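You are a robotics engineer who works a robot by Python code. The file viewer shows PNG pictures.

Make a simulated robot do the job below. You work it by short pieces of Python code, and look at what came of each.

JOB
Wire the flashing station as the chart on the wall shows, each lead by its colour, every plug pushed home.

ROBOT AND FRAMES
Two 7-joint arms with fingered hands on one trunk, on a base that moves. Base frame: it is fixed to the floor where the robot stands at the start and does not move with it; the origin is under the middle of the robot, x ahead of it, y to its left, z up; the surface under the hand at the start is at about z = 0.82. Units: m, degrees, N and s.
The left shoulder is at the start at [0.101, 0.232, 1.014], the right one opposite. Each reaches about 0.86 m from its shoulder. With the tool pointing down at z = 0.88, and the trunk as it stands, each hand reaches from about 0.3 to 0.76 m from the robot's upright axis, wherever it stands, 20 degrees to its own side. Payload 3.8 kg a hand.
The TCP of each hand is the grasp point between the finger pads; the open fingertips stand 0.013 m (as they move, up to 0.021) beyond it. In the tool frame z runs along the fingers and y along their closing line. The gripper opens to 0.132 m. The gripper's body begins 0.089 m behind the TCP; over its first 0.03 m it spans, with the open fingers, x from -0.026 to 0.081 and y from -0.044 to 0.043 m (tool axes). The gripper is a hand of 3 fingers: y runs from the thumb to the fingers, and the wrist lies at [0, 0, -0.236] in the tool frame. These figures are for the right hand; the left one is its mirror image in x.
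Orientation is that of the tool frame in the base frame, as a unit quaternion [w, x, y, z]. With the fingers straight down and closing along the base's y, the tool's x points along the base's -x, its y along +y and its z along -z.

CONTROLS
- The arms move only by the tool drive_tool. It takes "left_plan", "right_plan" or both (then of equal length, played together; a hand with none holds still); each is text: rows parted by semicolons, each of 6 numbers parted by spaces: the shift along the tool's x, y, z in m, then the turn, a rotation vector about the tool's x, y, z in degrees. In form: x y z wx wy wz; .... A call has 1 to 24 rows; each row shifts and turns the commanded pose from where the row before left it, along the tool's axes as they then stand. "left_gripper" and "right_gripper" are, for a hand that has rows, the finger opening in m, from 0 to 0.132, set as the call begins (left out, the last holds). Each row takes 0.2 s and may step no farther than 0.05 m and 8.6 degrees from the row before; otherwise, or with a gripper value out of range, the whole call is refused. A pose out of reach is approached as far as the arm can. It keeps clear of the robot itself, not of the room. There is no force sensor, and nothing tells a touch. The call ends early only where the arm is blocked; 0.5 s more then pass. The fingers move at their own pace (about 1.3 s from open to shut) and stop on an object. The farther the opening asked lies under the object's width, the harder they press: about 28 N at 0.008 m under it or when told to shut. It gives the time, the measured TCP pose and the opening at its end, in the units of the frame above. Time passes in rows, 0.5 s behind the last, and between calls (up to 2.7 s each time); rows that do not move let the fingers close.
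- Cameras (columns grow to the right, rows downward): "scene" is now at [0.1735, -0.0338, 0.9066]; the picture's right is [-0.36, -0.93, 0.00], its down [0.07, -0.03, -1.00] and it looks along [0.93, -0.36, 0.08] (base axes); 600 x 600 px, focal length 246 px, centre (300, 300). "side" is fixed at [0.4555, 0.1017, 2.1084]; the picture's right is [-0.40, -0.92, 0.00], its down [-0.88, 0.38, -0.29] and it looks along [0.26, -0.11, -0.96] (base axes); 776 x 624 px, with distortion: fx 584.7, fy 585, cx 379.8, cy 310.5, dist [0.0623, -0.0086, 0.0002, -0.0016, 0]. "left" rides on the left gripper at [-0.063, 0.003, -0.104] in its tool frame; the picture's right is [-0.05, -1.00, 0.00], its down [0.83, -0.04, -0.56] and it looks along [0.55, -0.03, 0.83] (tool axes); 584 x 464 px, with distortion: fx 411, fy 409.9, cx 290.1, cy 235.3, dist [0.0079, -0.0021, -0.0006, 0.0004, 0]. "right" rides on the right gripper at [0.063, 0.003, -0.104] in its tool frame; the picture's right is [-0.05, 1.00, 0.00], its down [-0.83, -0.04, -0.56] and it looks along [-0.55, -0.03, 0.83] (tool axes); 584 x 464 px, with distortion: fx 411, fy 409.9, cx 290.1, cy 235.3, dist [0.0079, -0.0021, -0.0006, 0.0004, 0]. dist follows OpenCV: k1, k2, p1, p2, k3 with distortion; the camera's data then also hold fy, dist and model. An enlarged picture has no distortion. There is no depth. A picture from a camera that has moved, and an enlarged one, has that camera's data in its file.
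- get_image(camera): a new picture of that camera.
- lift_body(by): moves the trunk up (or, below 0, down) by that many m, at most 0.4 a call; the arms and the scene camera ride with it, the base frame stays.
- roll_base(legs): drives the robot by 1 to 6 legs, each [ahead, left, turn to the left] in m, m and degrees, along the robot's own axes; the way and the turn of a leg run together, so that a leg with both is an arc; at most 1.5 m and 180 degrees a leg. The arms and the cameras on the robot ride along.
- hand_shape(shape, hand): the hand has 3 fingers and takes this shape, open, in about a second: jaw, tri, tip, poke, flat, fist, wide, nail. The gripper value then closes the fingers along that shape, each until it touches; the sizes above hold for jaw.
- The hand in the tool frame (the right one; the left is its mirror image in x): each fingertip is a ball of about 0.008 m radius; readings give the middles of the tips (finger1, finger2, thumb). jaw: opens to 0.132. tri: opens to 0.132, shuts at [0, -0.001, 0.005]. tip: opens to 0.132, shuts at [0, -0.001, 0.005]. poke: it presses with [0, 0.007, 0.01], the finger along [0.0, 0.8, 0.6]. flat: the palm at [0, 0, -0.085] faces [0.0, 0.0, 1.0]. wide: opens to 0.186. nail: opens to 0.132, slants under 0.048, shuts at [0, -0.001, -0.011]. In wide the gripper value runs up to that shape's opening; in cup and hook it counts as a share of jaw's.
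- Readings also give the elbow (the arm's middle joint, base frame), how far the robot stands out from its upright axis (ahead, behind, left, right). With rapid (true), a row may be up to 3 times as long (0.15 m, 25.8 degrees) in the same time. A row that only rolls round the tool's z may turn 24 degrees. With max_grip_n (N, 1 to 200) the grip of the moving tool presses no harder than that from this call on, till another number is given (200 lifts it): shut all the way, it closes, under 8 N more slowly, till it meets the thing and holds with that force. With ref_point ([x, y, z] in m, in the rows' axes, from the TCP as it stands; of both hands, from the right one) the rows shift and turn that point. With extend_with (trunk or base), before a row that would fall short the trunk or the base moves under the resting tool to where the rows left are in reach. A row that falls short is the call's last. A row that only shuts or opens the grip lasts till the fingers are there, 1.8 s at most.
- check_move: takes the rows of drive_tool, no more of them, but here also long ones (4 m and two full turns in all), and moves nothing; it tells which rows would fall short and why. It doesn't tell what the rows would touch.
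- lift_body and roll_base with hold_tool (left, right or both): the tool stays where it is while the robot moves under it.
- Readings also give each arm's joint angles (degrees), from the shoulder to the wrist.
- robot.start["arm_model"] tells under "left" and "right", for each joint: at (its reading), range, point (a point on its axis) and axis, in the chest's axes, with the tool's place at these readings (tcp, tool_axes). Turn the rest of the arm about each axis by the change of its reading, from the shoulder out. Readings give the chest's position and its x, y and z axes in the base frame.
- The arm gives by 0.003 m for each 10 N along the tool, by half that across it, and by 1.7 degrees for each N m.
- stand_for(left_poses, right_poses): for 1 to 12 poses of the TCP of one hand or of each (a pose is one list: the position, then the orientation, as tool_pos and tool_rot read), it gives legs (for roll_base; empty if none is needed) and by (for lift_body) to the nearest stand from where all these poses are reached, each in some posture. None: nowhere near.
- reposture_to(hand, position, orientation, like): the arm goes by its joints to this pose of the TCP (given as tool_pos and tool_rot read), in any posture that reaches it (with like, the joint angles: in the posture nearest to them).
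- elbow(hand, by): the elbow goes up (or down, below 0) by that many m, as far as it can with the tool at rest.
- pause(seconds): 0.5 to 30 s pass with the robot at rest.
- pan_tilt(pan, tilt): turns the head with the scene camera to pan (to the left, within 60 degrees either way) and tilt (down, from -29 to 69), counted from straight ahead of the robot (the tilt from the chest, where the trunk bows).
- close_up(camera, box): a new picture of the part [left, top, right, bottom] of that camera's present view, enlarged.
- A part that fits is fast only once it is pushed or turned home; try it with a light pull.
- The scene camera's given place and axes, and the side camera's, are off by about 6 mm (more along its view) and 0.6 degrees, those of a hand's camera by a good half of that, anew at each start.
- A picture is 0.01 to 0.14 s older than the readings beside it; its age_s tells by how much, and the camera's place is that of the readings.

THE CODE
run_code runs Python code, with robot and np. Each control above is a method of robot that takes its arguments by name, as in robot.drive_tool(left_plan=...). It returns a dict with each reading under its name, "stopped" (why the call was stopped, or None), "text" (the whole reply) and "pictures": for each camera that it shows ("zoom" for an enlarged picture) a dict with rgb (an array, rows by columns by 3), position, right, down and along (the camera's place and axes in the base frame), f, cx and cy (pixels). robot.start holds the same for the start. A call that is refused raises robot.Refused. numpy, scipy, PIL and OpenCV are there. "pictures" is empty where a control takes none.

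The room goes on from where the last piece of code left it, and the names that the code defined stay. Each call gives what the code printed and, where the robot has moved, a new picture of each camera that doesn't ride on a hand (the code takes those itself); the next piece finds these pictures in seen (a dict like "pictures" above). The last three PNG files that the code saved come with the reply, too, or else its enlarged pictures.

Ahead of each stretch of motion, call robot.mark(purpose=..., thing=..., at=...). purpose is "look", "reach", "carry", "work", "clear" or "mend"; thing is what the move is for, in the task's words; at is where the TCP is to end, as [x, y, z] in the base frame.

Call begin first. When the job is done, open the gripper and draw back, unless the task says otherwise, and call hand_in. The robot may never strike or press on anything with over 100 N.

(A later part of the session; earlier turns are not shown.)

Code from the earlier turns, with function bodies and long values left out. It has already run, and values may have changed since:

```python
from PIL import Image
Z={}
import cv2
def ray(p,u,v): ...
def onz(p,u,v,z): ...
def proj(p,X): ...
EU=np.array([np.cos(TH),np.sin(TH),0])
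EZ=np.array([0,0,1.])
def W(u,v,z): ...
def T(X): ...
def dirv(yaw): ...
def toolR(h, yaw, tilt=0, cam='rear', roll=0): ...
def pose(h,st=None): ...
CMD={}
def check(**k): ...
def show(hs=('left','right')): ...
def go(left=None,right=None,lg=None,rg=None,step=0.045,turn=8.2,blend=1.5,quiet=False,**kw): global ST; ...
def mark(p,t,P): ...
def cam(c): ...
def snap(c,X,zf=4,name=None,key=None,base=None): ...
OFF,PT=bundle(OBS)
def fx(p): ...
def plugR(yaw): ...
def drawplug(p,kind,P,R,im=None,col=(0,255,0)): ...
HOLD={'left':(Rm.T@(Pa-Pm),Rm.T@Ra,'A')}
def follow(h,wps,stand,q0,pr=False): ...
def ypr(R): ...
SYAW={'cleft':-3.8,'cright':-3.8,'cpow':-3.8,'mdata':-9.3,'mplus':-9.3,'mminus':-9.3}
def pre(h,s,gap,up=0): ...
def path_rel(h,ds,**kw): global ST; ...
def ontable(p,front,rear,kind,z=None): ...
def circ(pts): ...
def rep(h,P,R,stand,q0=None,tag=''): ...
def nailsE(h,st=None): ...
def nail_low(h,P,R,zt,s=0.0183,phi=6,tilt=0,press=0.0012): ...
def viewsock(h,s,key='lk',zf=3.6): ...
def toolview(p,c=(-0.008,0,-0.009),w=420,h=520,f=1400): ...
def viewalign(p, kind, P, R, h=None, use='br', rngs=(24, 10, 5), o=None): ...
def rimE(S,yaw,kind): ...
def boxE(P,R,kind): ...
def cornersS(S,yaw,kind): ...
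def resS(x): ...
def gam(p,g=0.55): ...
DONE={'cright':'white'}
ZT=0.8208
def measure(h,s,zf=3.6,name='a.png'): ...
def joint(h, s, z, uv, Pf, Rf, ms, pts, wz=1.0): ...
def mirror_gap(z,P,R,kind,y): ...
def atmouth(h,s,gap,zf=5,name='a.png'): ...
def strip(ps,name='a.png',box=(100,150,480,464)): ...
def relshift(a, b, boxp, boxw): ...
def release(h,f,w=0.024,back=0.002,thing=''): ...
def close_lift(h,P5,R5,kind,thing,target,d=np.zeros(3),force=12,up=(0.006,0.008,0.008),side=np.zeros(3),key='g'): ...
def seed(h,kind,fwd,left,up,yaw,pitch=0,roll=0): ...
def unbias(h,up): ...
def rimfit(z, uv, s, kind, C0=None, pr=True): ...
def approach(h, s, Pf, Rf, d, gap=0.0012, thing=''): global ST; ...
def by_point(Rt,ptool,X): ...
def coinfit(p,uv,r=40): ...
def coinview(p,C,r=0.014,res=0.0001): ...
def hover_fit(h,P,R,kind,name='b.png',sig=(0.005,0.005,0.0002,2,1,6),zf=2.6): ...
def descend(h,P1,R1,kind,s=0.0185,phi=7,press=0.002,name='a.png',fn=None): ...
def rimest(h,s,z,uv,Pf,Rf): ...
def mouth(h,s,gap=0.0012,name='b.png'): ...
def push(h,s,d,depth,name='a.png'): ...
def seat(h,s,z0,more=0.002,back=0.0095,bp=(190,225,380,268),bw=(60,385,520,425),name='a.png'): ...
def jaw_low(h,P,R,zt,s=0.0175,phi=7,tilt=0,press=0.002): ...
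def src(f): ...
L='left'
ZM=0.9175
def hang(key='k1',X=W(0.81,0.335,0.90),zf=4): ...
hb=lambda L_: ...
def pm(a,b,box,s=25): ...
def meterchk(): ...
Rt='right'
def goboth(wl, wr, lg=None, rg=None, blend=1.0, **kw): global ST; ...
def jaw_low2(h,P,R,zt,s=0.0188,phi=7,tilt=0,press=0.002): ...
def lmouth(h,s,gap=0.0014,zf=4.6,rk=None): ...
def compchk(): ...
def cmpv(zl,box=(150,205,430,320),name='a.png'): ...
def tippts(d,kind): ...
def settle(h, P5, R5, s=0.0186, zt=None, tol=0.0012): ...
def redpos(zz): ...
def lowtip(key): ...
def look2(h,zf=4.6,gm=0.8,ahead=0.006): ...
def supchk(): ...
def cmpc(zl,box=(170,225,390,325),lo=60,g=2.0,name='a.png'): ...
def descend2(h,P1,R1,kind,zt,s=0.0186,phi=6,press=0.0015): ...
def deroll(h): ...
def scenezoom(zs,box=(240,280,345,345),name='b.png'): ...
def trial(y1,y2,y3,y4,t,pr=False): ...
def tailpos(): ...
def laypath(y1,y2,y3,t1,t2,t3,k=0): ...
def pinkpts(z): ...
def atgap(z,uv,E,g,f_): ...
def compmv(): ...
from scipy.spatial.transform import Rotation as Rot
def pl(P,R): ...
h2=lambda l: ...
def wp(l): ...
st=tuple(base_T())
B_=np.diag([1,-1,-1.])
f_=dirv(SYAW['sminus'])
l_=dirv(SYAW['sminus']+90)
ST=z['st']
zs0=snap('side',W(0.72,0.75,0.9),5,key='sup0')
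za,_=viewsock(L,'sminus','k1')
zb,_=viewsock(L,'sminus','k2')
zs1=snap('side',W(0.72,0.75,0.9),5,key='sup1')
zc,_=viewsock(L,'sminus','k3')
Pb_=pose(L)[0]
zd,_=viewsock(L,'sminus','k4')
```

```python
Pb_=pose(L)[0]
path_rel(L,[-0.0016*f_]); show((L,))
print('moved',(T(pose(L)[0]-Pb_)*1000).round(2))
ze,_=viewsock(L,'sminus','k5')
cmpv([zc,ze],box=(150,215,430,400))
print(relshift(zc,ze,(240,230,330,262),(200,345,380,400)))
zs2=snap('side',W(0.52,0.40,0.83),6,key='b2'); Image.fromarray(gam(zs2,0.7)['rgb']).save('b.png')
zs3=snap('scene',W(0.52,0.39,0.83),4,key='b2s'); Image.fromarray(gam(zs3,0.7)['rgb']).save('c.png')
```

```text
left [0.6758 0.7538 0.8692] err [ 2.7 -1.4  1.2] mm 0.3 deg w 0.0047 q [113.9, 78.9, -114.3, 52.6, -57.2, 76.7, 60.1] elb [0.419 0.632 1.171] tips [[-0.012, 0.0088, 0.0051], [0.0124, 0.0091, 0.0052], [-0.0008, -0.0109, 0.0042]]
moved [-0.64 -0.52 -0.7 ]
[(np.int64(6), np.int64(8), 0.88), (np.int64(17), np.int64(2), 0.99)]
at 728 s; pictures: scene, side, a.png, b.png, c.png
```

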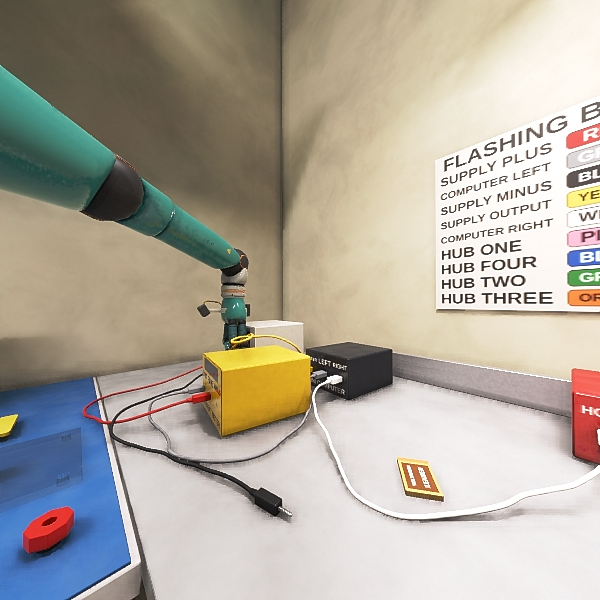

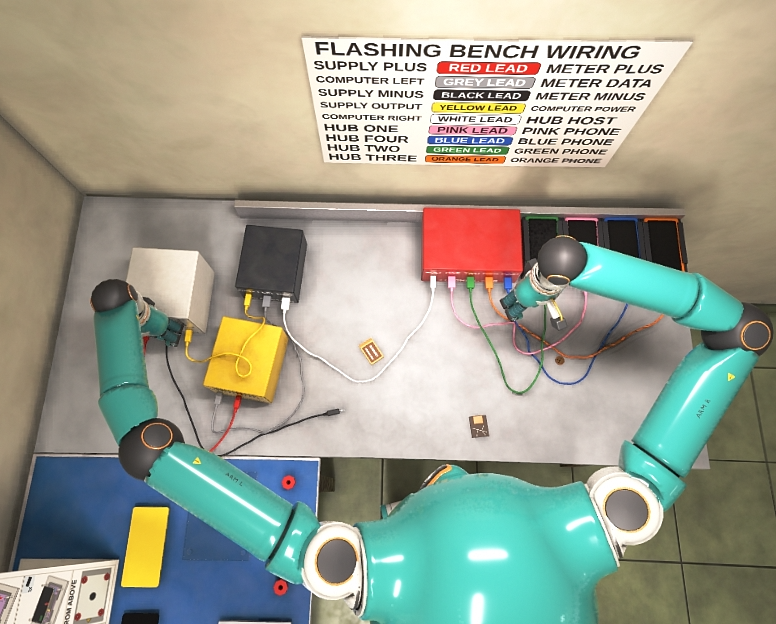

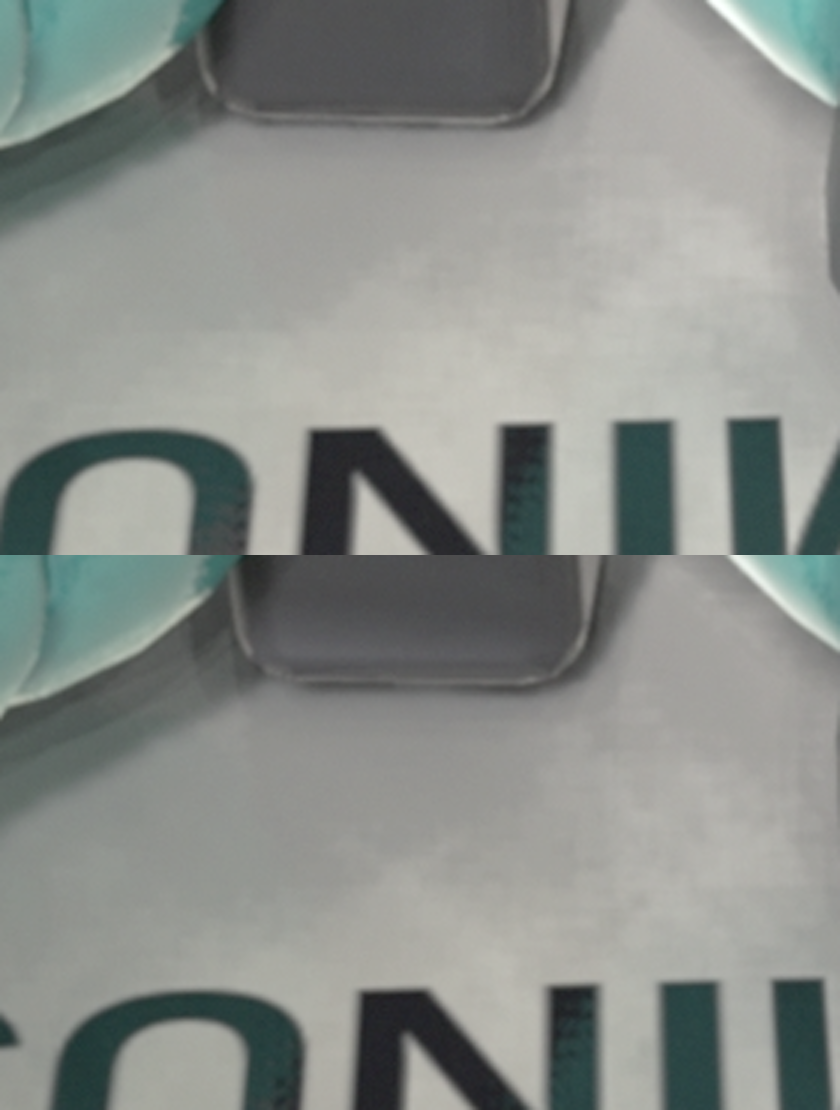

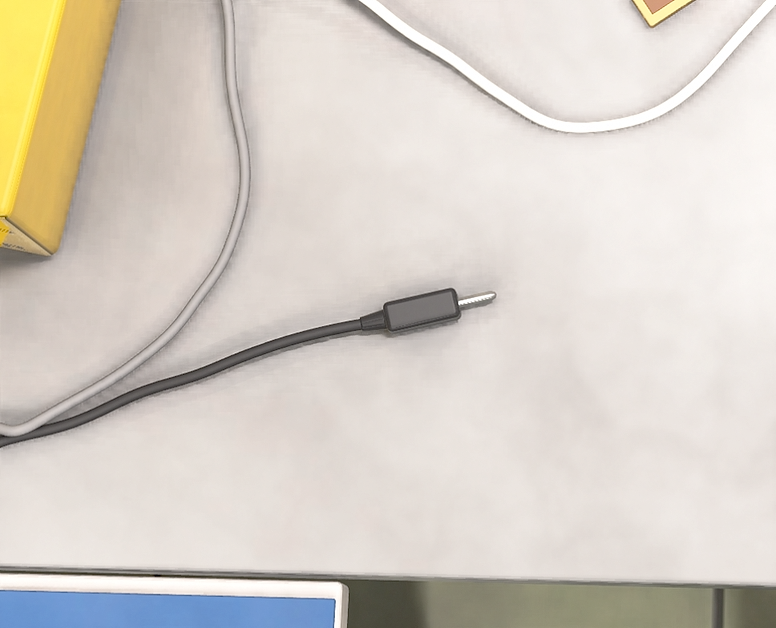

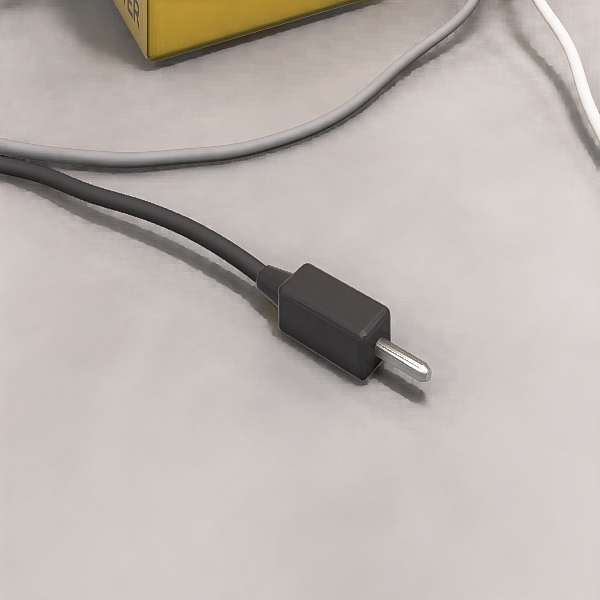

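```python
DONE['black_supply']=T(pose(L)[0]).round(4)
P0,R0=ontable(zs2,(458,302),(385,317),'B'); P0=P0+0.003*EU; print(T(P0).round(4),ypr(R0).round(1))
print(proj(zs3,P0+[0,0,0.0055]),proj(zs3,P0+[0,0,0.0055]-0.026*R0[:,0]))
Pg,Rg=jaw_low2(L,P0,R0,ZT,s=0.0187,phi=6,press=0.0008); print(T(Pg).round(4))
Pc,Rc=CMD[L]
w=[(Pc+0.002*f_+[0,0,0.02],Rc,0.015),(Pc-0.025*f_+[0,0,0.11],Rc),(W(0.60,0.64,1.02),toolR(L,-30,0)),(W(0.53,0.47,0.99),toolR(L,-70,0)),(Pg+0.035*EZ,Rg,0.03)]
q0=ST['left_joint angles']; o=follow(L,[(Pc,Rc)]+w+[(Pg,Rg)],st,q0,pr=True)
r=check(left=w+[(Pg,Rg)])
```

```text
[0.528  0.3747 0.8263] [-77.1   0.    0. ]
[369.4281 312.8801] [284.096  262.0141]
[0.523  0.3927 0.8334]
[ 0.23  0.11 11.2 ] N 19 worst 0.0 0.0 at 17 qmin [ 114.   79. -121.   53.  -94.   59.   60.] qmax [ 144.  104. -106.  141.  -57.   93.   78.]
[[ 114.   79. -114.   53.  -57.   77.   60.    0.    0.]
 [ 121.   83. -114.   55.  -60.   83.   61.    0.    0.]
 [ 136.   96. -112.   81.  -69.   91.   67.    0.    0.]
 [ 143.  103. -108.  109.  -71.   93.   67.    0.    0.]
 [ 144.  102. -106.  129.  -68.   88.   65.    0.    0.]
 [ 139.   94. -111.  139.  -76.   75.   68.    0.    0.]
 [ 132.   82. -119.  141.  -91.   61.   77.    0.    0.]]
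N 19 every row is in reach
left fingertips at the last pose, as now bent (base frame): [[0.633, 0.151, 0.83], [0.625, 0.128, 0.83], [0.649, 0.133, 0.831]]
at 728 s; pictures: scene, side
```

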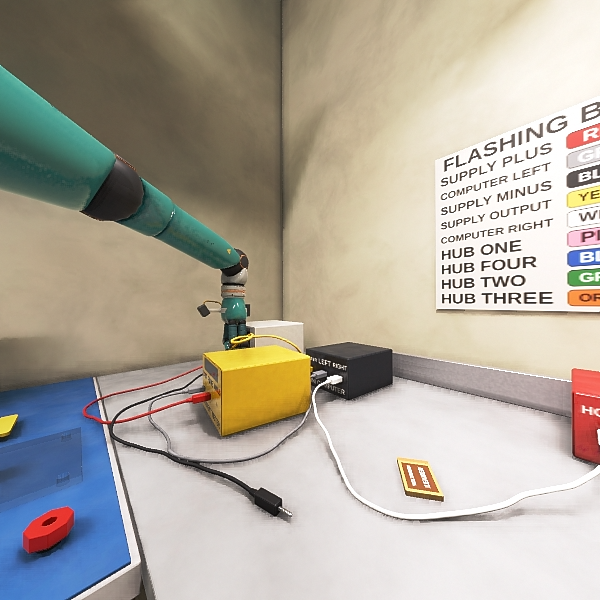

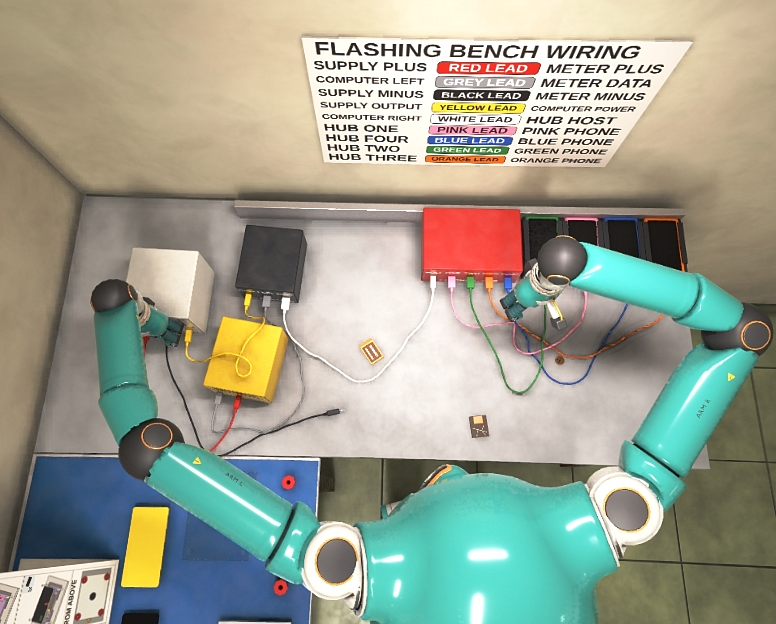

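```python
Pc,Rc=release(L,f_,w=0.02,back=0.002,thing='black lead')
w1=[(Pc-0.001*f_+[0,0,0.022],Rc,0.012),(Pc-0.022*f_+[0,0,0.10],Rc,0.035)]
go(left=w1,blend=0.5)
mark('reach','black lead',Pg)
w2=[(W(0.60,0.65,1.025),toolR(L,-30,0)),(W(0.53,0.47,0.995),toolR(L,-70,0)),(Pg+0.036*EZ,Rg,0.03)]
go(left=w2,lg=0.019)
P1,R1=hover_fit(L,P0,R0,'B',sig=(0.006,0.006,0.0002,2,1,6))
z=snap('side',W(0.66,0.74,0.86),6,key='fin_s'); Image.fromarray(z['rgb']).save('a.png')
```

```text
rows 5 clock 730.3
left [0.6536 0.7552 0.9689] err [ 0.5 -0.6  0.9] mm 0.1 deg w 0.0201 q [129.4, 84.6, -118.3, 55.5, -60.5, 88.0, 61.0] elb [0.391 0.636 1.215] tips [[-0.0112, 0.0184, 0.0052], [0.0117, 0.0187, 0.0054], [-0.0001, -0.0194, 0.0043]]
rows 15 clock 733.7
left [0.5232 0.3908 0.8698] err [ 0.2 -1.9  0.4] mm 0.1 deg w 0.0196 q [131.4, 83.6, -113.3, 141.1, -86.6, 65.0, 74.6] elb [0.392 0.63  1.229] tips [[-0.0112, 0.0184, 0.0052], [0.0119, 0.0174, 0.0055], [-0.0001, -0.0194, 0.0043]]
auto dx [ 0.4  -0.46 -0.02] [ 0.3 -0.4  0.9] sd [0.21 0.09 0.2 ] [1.2 0.9 0.3] n 83 in 69
[0.5276 0.3742 0.8263] [-76.3  -0.4   0.3]
at 734 s; pictures: scene, side, b.png, a.png
```

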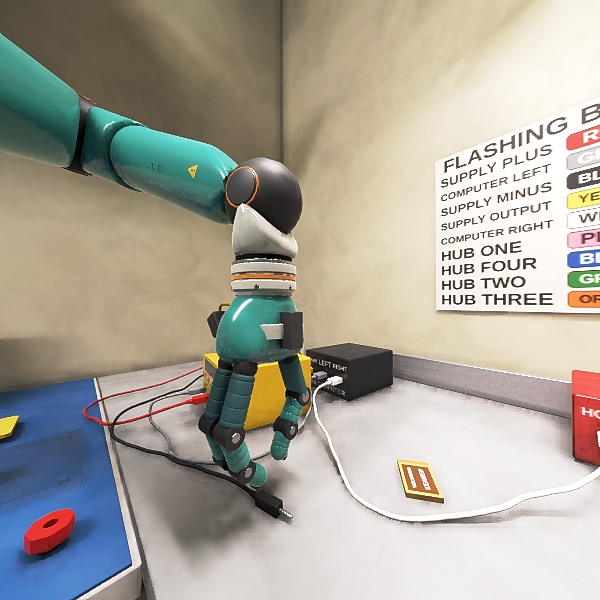

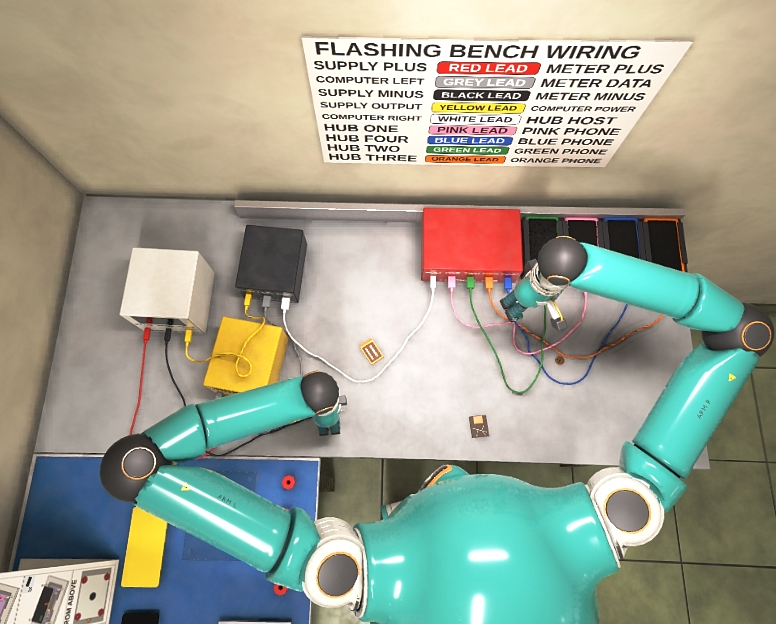

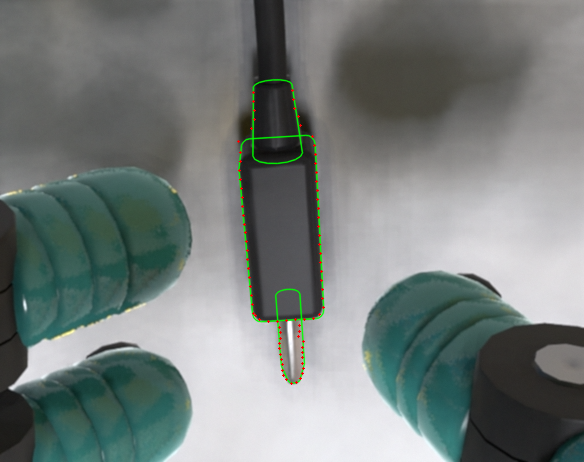

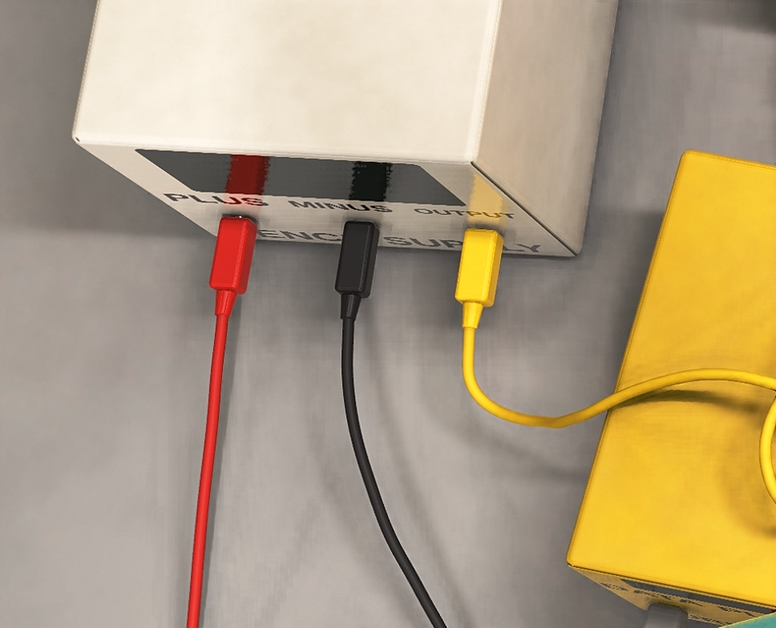

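```python
z=snap('side',W(0.69,0.755,0.861),12,key='fin_s2'); Image.fromarray(cv2.resize(gam(z,0.8)['rgb'],None,fx=1.6,fy=1.6,interpolation=cv2.INTER_CUBIC)).save('a.png')
print(DONE)
```

```text
{'cright': 'white', 'host': 'white', 'pblue': 'blue', 'four': 'blue', 'porange': 'orange', 'three': 'orange', 'mdata': 'grey', 'cleft': 'grey', 'splus': 'red', 'mplus': 'red', 'ppink': 'pink', 'one': 'pink', 'pgreen': 'green', 'two': 'green', 'cpow': 'yellow', 'sout': 'yellow', 'black_supply': array([0.6758, 0.7538, 0.8692])}
at 734 s; pictures: a.png
```

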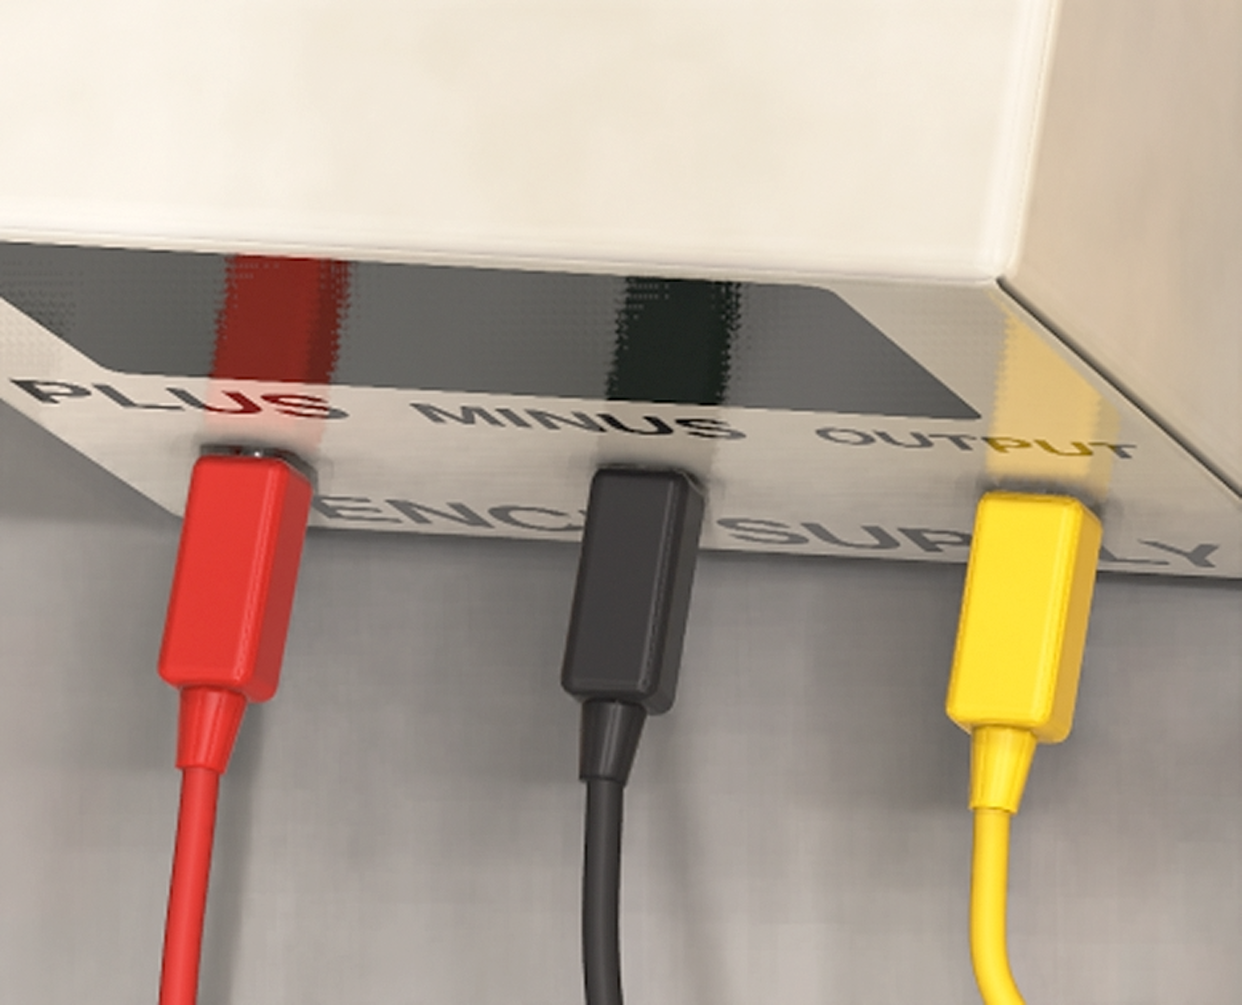

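```python
DONE.pop('black_supply'); DONE['sminus']='black'
R1=plugR(ypr(R1)[0])
P5,R5=descend2(L,P1,R1,'B',ZT,s=0.0190,phi=6,press=0.0008)
```

```text
rows 5 clock 734.9
left [0.5209 0.3934 0.8347] err [-1.2 -1.   1.7] mm 0.2 deg w 0.0198 q [126.6, 80.8, -116.3, 140.5, -94.0, 60.9, 78.2] elb [0.408 0.627 1.221] tips [[-0.0112, 0.0184, 0.0052], [0.0119, 0.0174, 0.0055], [-0.0001, -0.0194, 0.0043]]
auto dx [-1.32  0.14 -0.3 ] [ 1.5 -1.3  0. ] sd [0.37 0.09 0.44] [1.2 1.  0.2] n 92 in 72
in hand: front face fwd/left/up mm [18.57  4.1  -8.75] yaw/pitch(down+)/roll [ 6.1 -1.2  1.6]
at 735 s; pictures: scene, side, a.png
```

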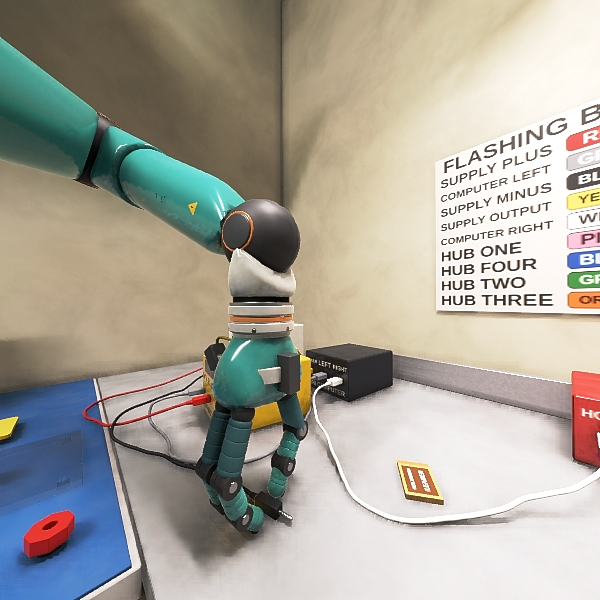

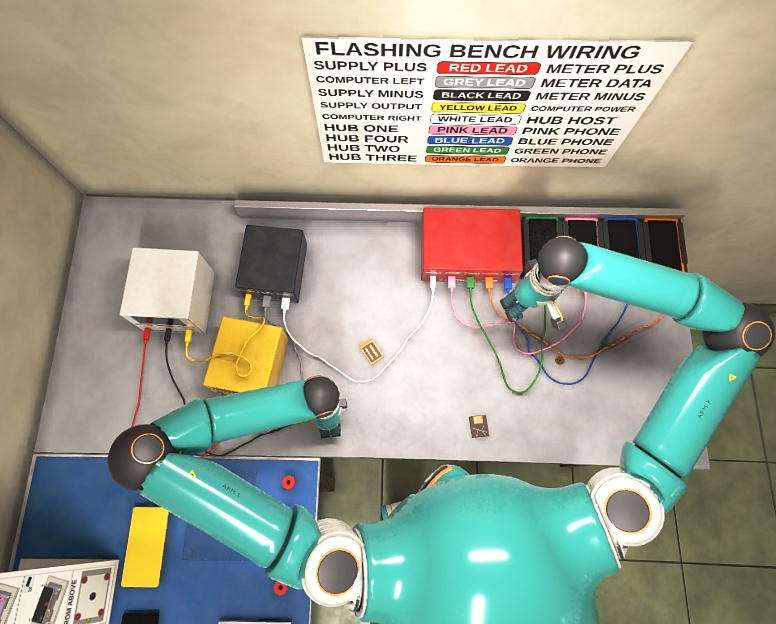

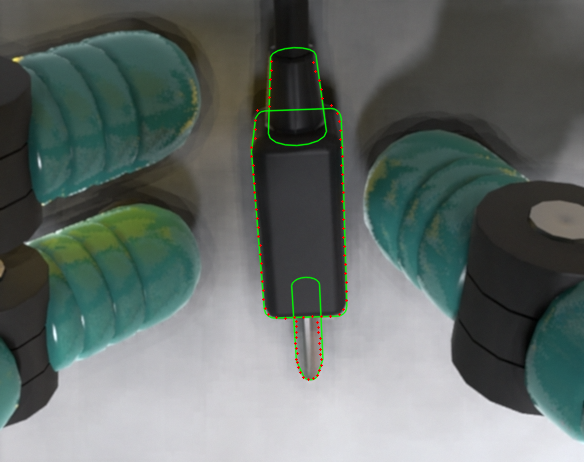

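```python
f2=dirv(ypr(R5)[0]-6); l2=dirv(ypr(R5)[0]-6+90)
z=close_lift(L,P5,R5,'B','black lead',PT['mminus']-0.03*EU,d=-0.0003*f2+0.0018*l2-0.0004*EZ,force=18)
zs=snap('scene',W(0.52,0.39,0.85),5); Image.fromarray(gam(zs,0.7)['rgb']).save('b.png')
```

```text
left [0.5238 0.395  0.8546] err [-0.  0. -0.] mm 0.2 deg w 0.0065 q [129.1, 82.8, -114.5, 140.6, -89.6, 63.3, 75.6] elb [0.399 0.629 1.223] tips [[-0.0119, 0.0112, 0.0052], [0.0118, 0.0109, 0.0044], [0.0, -0.0112, 0.0033]]
auto dx [ 0.83 -0.4   0.17] [ 3.9 -0.9  2.2] sd [0.82 0.09 1.06] [1.7 1.1 0.2] n 62 in 51
in hand: front face fwd/left/up mm [19.74  1.99 -8.57] yaw/pitch(down+)/roll [ 8.3 -2.3  5.4]
at 738 s; pictures: scene, side, a.png, b.png
```

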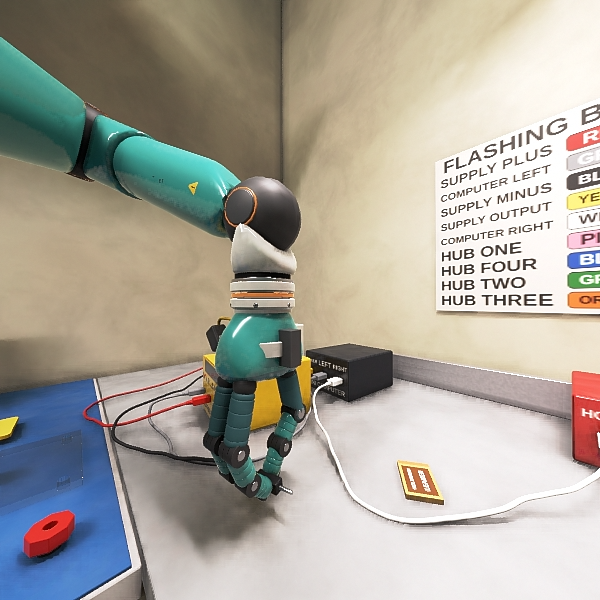

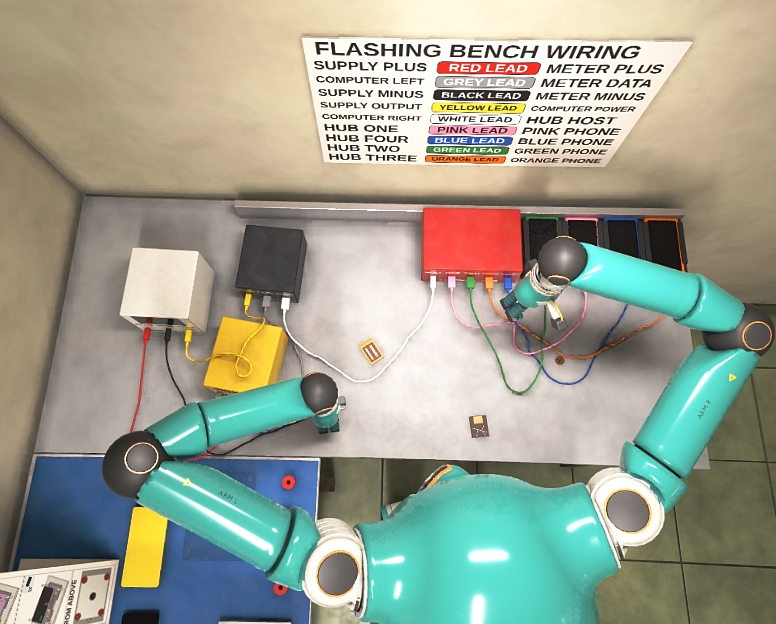

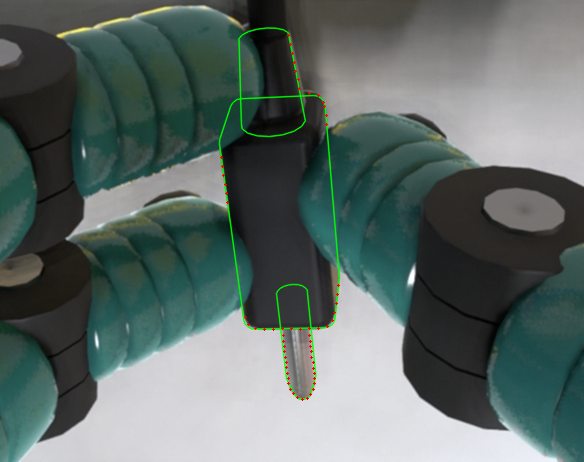

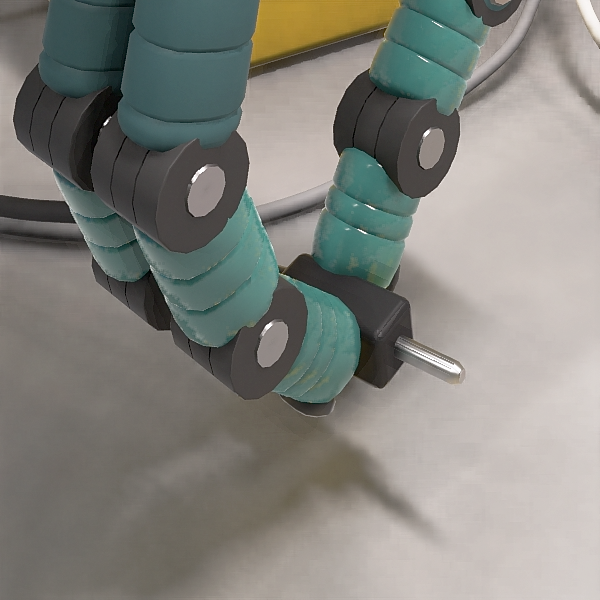

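```python
b=fx(cam(L)); Image.fromarray(cv2.resize(gam(b,0.7)['rgb'],None,fx=2,fy=2,interpolation=cv2.INTER_CUBIC)).save('a.png')
print({k:T(v).round(4) for k,v in PT.items() if k[0] in 'ms'},SYAW)
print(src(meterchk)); print(list(Z.keys()))
Pt,Rtl=pose(L)
def tri(p1,uv1,p2,uv2):
    o1,d1=ray(p1,*uv1); o2,d2=ray(p2,*uv2); t=np.linalg.lstsq(np.c_[d1,-d2],o2-o1,rcond=None)[0]; return (o1+t[0]*d1+o2+t[1]*d2)/2
def onx(p,uv,x):
    o,d=ray(p,*uv); o=Rtl.T@(o-Pt); d=Rtl.T@d; return o+d*(x-o[0])/d[0]
zt=Z['g']
print('thumb cap',[(onx(zt,(523,209),x)*1000).round(1) for x in (-0.008,-0.009,-0.010)])
print('thumb cap edge',(onx(zt,(424,215),-0.009)*1000).round(1),(onx(zt,(515,166),-0.009)*1000).round(1))
print('finger cap (scene)',[(onx(zs,(272,343),x)*1000).round(1) for x in (0.020,0.021,0.022)],(onx(zs,(255,400),0.021)*1000).round(1))
```

```text
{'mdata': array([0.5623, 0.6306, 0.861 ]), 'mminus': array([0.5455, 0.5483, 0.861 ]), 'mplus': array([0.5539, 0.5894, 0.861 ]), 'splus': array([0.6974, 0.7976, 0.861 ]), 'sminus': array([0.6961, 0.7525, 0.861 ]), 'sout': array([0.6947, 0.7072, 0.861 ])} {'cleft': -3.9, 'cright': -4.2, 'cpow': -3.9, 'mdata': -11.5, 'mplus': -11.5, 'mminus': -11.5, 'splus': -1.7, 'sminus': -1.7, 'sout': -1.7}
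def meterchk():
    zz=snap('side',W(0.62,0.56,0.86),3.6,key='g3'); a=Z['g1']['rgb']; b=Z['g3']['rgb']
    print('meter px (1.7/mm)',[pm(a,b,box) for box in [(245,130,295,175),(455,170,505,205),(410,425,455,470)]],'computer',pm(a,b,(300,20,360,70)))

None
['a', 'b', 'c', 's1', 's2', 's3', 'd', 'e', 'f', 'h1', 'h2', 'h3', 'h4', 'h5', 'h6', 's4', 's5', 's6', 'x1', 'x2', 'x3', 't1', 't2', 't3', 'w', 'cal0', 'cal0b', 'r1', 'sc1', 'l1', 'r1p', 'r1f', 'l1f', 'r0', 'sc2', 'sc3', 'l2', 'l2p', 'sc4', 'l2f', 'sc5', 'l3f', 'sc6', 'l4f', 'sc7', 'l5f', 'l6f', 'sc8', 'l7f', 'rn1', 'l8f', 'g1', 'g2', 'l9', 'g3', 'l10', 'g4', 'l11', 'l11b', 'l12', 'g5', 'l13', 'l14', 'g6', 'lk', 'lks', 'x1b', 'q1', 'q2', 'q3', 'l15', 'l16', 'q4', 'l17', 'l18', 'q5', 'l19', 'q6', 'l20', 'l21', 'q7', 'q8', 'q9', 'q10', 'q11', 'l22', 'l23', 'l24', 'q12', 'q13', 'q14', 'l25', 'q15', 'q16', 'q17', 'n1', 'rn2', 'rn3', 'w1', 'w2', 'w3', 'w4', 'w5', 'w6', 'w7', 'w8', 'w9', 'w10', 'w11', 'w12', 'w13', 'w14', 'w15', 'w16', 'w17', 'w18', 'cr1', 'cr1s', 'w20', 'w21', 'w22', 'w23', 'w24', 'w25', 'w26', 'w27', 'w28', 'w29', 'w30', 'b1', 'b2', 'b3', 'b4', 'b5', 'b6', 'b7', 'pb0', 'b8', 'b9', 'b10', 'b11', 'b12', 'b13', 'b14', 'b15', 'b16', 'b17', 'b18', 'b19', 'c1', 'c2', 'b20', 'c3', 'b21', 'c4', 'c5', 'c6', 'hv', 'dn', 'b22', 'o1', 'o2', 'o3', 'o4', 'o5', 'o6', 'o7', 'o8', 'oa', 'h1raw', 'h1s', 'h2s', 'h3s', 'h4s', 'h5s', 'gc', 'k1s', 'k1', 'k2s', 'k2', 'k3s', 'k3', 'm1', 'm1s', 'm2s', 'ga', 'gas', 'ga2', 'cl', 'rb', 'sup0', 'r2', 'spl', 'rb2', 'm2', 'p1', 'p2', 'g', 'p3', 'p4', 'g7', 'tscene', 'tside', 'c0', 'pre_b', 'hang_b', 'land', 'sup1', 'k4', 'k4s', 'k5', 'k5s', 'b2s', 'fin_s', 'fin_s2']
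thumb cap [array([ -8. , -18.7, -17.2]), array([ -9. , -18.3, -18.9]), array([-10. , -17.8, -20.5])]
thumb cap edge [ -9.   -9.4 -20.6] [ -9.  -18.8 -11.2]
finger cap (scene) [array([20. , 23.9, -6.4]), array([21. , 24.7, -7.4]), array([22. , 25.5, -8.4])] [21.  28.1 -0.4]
at 738 s; pictures: a.png
```

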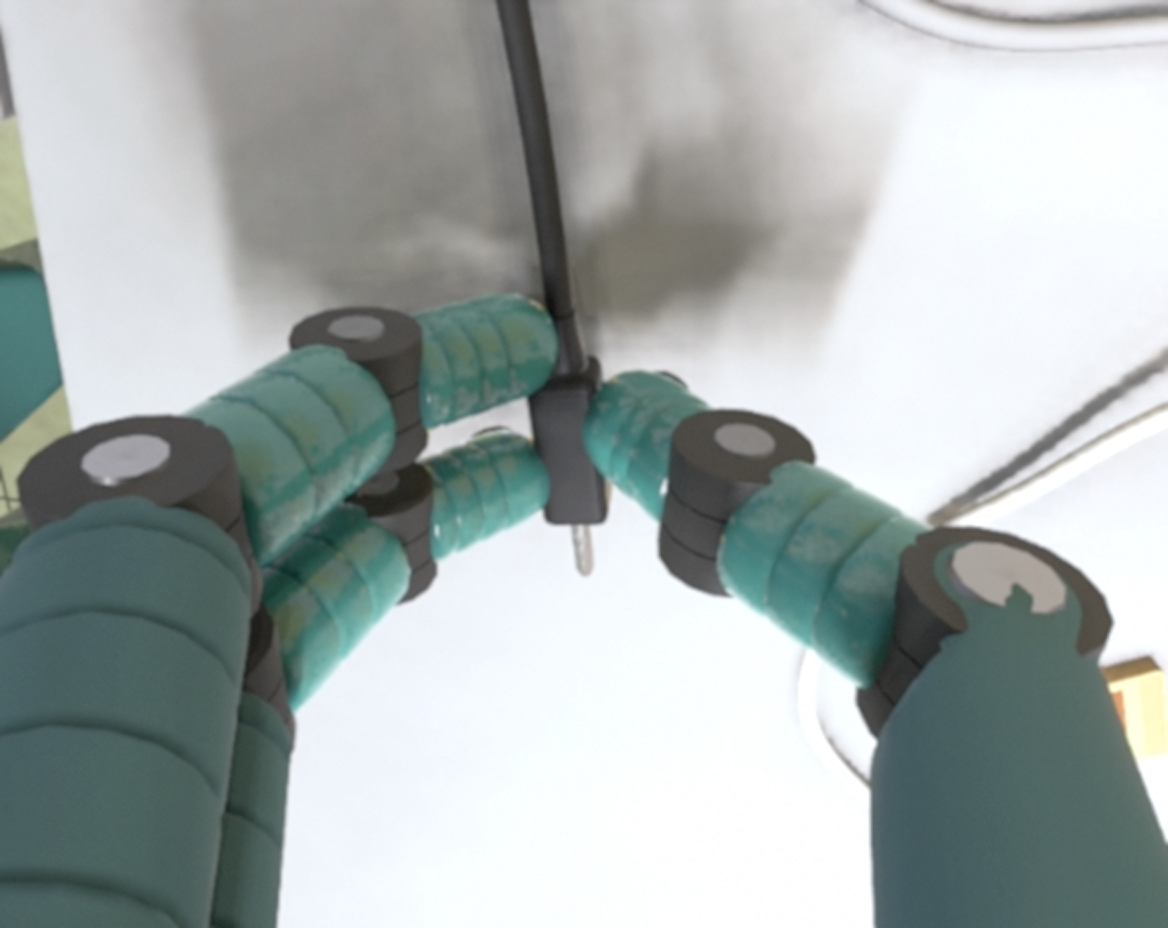

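```python
zl=Z['land']
a=onz(zl,255,321,0.8665); print('red front',T(a).round(4),'PT',T(PT['mplus']).round(4))
cs=[T(onz(zl,*uv,ZM)).round(4) for uv in [(207,84),(383,115),(331,327),(157,292)]]; print(cs)
e=cs[3]-cs[2]; print('front yaw',np.degrees(np.arctan2(e[1],e[0]))-90); e=cs[1]-cs[2]; print('side yaw',np.degrees(np.arctan2(e[1],e[0])))
zf_=Z['fin_s2']; print('black in supply',T(onz(zf_,635/1.6,468/1.6,0.8665)).round(4),'vs',T(PT['sminus']).round(4))
print('ring',[T(onz(zl,*uv,0.925)).round(3) for uv in [(268,265),(292,235),(262,200),(285,150),(330,95)]])
```

```text
red front [0.5483 0.5848 0.8665] PT [0.5539 0.5894 0.861 ]
[array([0.7059, 0.6211, 0.9175]), array([0.6863, 0.4964, 0.9175]), array([0.5381, 0.521 , 0.9175]), array([0.5591, 0.6405, 0.9175])]
front yaw -9.966946784216958
side yaw -9.424701872320263
black in supply [0.6925 0.7515 0.8665] vs [0.6961 0.7525 0.861 ]
ring [array([0.578, 0.565, 0.925]), array([0.599, 0.551, 0.925]), array([0.622, 0.573, 0.925]), array([0.658, 0.561, 0.925]), array([0.698, 0.533, 0.925])]
at 738 s; pictures: none, as the robot has not moved
```

```python
PT['mminus']=W(0.546,0.5447,0.861); PT['mplus']=W(0.553,0.586,0.861)
for k in ('mminus','mplus','mdata'): SYAW[k]=-9.8
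unbias(L,-8.2)
p_,r_,k_=HOLD[L]
HOLD[L]=(p_,B_@Rot.from_euler('ZYX',[8.2,-1.8,1.5],degrees=True).as_matrix(),k_)
Pp,Rp=pre(L,'mminus',0.012); print(T(Pp).round(4))
f_=dirv(-9.8); l_=dirv(-9.8+90)
wl=[(W(0.505,0.45,0.882),toolR(L,-76,0),0.03),(W(0.482,0.525,0.886),toolR(L,-45,0),0.03),(Pp-0.018*f_+0.003*EZ,Rp,0.02),(Pp,Rp,0.01)]
Rr=toolR(Rt,85,55)
wr=[(W(0.70,0.18,1.06),toolR(Rt,50,25)),(W(0.665,0.41,1.02),toolR(Rt,80,52)),(W(0.652,0.526,0.968),Rr,0.03),(W(0.652,0.527,0.946),Rr,0.012)]
show()
r=check(left=wl); r=check(right=wr+[(W(0.652,0.527,0.9315),Rr)])
o=follow(Rt,[pose(Rt)]+wr,st,ST['right_joint angles'],pr=True)
o=follow(L,[pose(L)]+wl,st,ST['left_joint angles'],pr=True)
```

```text
hold [19.5 -2.   8.2]
[0.5017 0.5534 0.8698]
left [0.5238 0.395  0.8546] err [-0.  0. -0.] mm 0.2 deg w 0.0065 q [129.1, 82.8, -114.5, 140.6, -89.6, 63.3, 75.6] elb [0.399 0.629 1.223] tips [[-0.0119, 0.0112, 0.0052], [0.0118, 0.0109, 0.0044], [0.0, -0.0112, 0.0033]]
right [0.7104 0.0099 1.0309]  w 0.0203 q [118.1, 74.4, -68.2, 111.0, 110.2, -99.2, -36.4] elb [ 0.617 -0.27   1.212] tips [[0.0129, 0.0195, 0.0053], [-0.0118, 0.0188, 0.005], [-0.0004, -0.0191, 0.0033]]
N 13 every row is in reach
left fingertips at the last pose, as now bent (base frame): [[0.67, 0.291, 0.867], [0.688, 0.276, 0.867], [0.694, 0.299, 0.868]]
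N 18 every row is in reach
right fingertips at the last pose, as now bent (base frame): [[0.795, 0.212, 0.921], [0.802, 0.224, 0.94], [0.831, 0.199, 0.931]]
[ 0.23  0.11 11.2 ] N 18 worst 0.0 0.0 at 15 qmin [109.  14. -72.  78.  66. -99. -68.] qmax [121.  74. -64. 116. 110. -38. -36.]
[[118.  74. -68. 111. 110. -99. -36.   0.   0.]
 [120.  67. -65. 115. 104. -91. -38.   0.   0.]
 [120.  57. -64. 116.  91. -79. -42.   0.   0.]
 [115.  43. -66. 111.  75. -62. -49.   0.   0.]
 [111.  29. -68.  98.  67. -47. -59.   0.   0.]
 [111.  16. -71.  81.  67. -40. -67.   0.   0.]
 [109.  14. -72.  78.  66. -38. -68.   0.   0.]]
[ 0.23  0.11 11.2 ] N 13 worst 0.0 0.0 at 3 qmin [ 130.   83. -132.  129.  -90.   63.   69.] qmax [ 147.  116. -116.  142.  -85.   77.  100.]
[[ 130.   83. -116.  141.  -90.   63.   76.    0.    0.]
 [ 138.   97. -122.  142.  -86.   68.   69.    0.    0.]
 [ 144.  111. -129.  139.  -87.   75.   78.    0.    0.]
 [ 146.  116. -132.  134.  -87.   77.   92.    0.    0.]
 [ 143.  112. -132.  129.  -85.   74.  100.    0.    0.]]
at 738 s; pictures: scene, side
```

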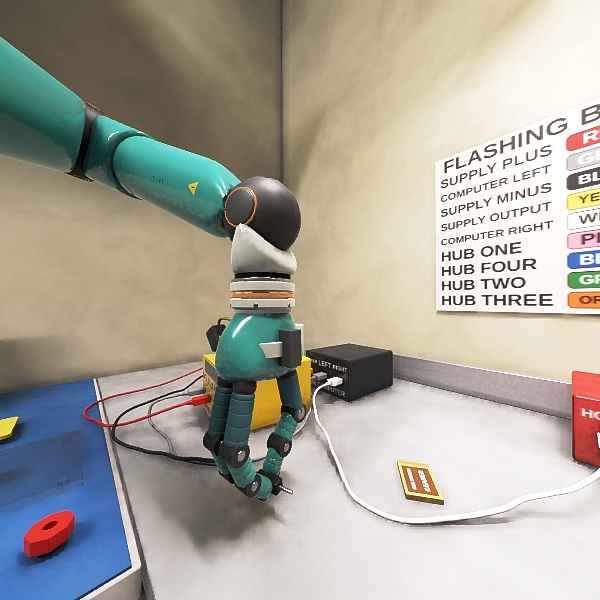

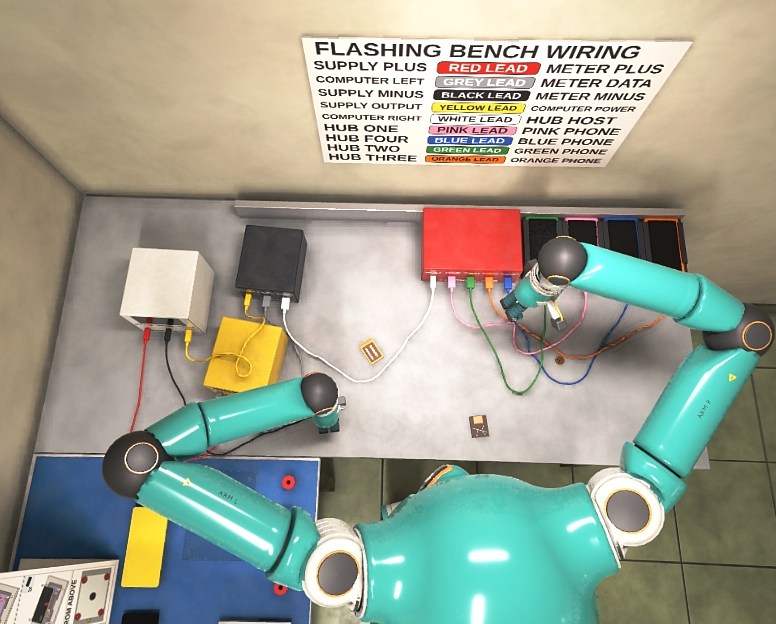

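```python
wl=[(W(0.507,0.45,0.889),toolR(L,-76,0),0.026),(W(0.483,0.525,0.892),toolR(L,-45,0),0.026),(Pp-0.018*f_+0.003*EZ,Rp,0.018),(Pp,Rp,0.01)]
mark('carry','black lead',Pp)
goboth(wl,wr,rg=0.0,blend=1.0)
z,P,R=look2(L,zf=3.6,ahead=0.01)
Image.fromarray(drawplug(gam(z,0.7),'B',P,R)).save('b.png')
Image.fromarray(cam(Rt)['rgb']).save('c.png')
```

```text
rows 17
left [0.5008 0.553  0.8731] err [-0.9 -0.4  3.3] mm 0.2 deg w 0.0062 q [127.3, 111.8, -113.9, 130.0, -82.9, 74.4, 100.5] elb [0.245 0.673 1.194] tips [[-0.0114, 0.0101, 0.0044], [0.0118, 0.0109, 0.0044], [-0.0007, -0.0101, 0.003]]
right [0.6492 0.5267 0.9462] err [-2.8 -0.3  0.2] mm 0.3 deg w 0.0001 q [109.0, 13.9, -71.3, 78.9, 65.2, -39.1, -67.8] elb [0.65  0.037 1.078] tips [[0.0124, 0.0029, 0.0036], [-0.0115, 0.0033, 0.0055], [0.0005, -0.0027, 0.0029]]
at 743 s; pictures: scene, side, a.png, b.png, c.png
```

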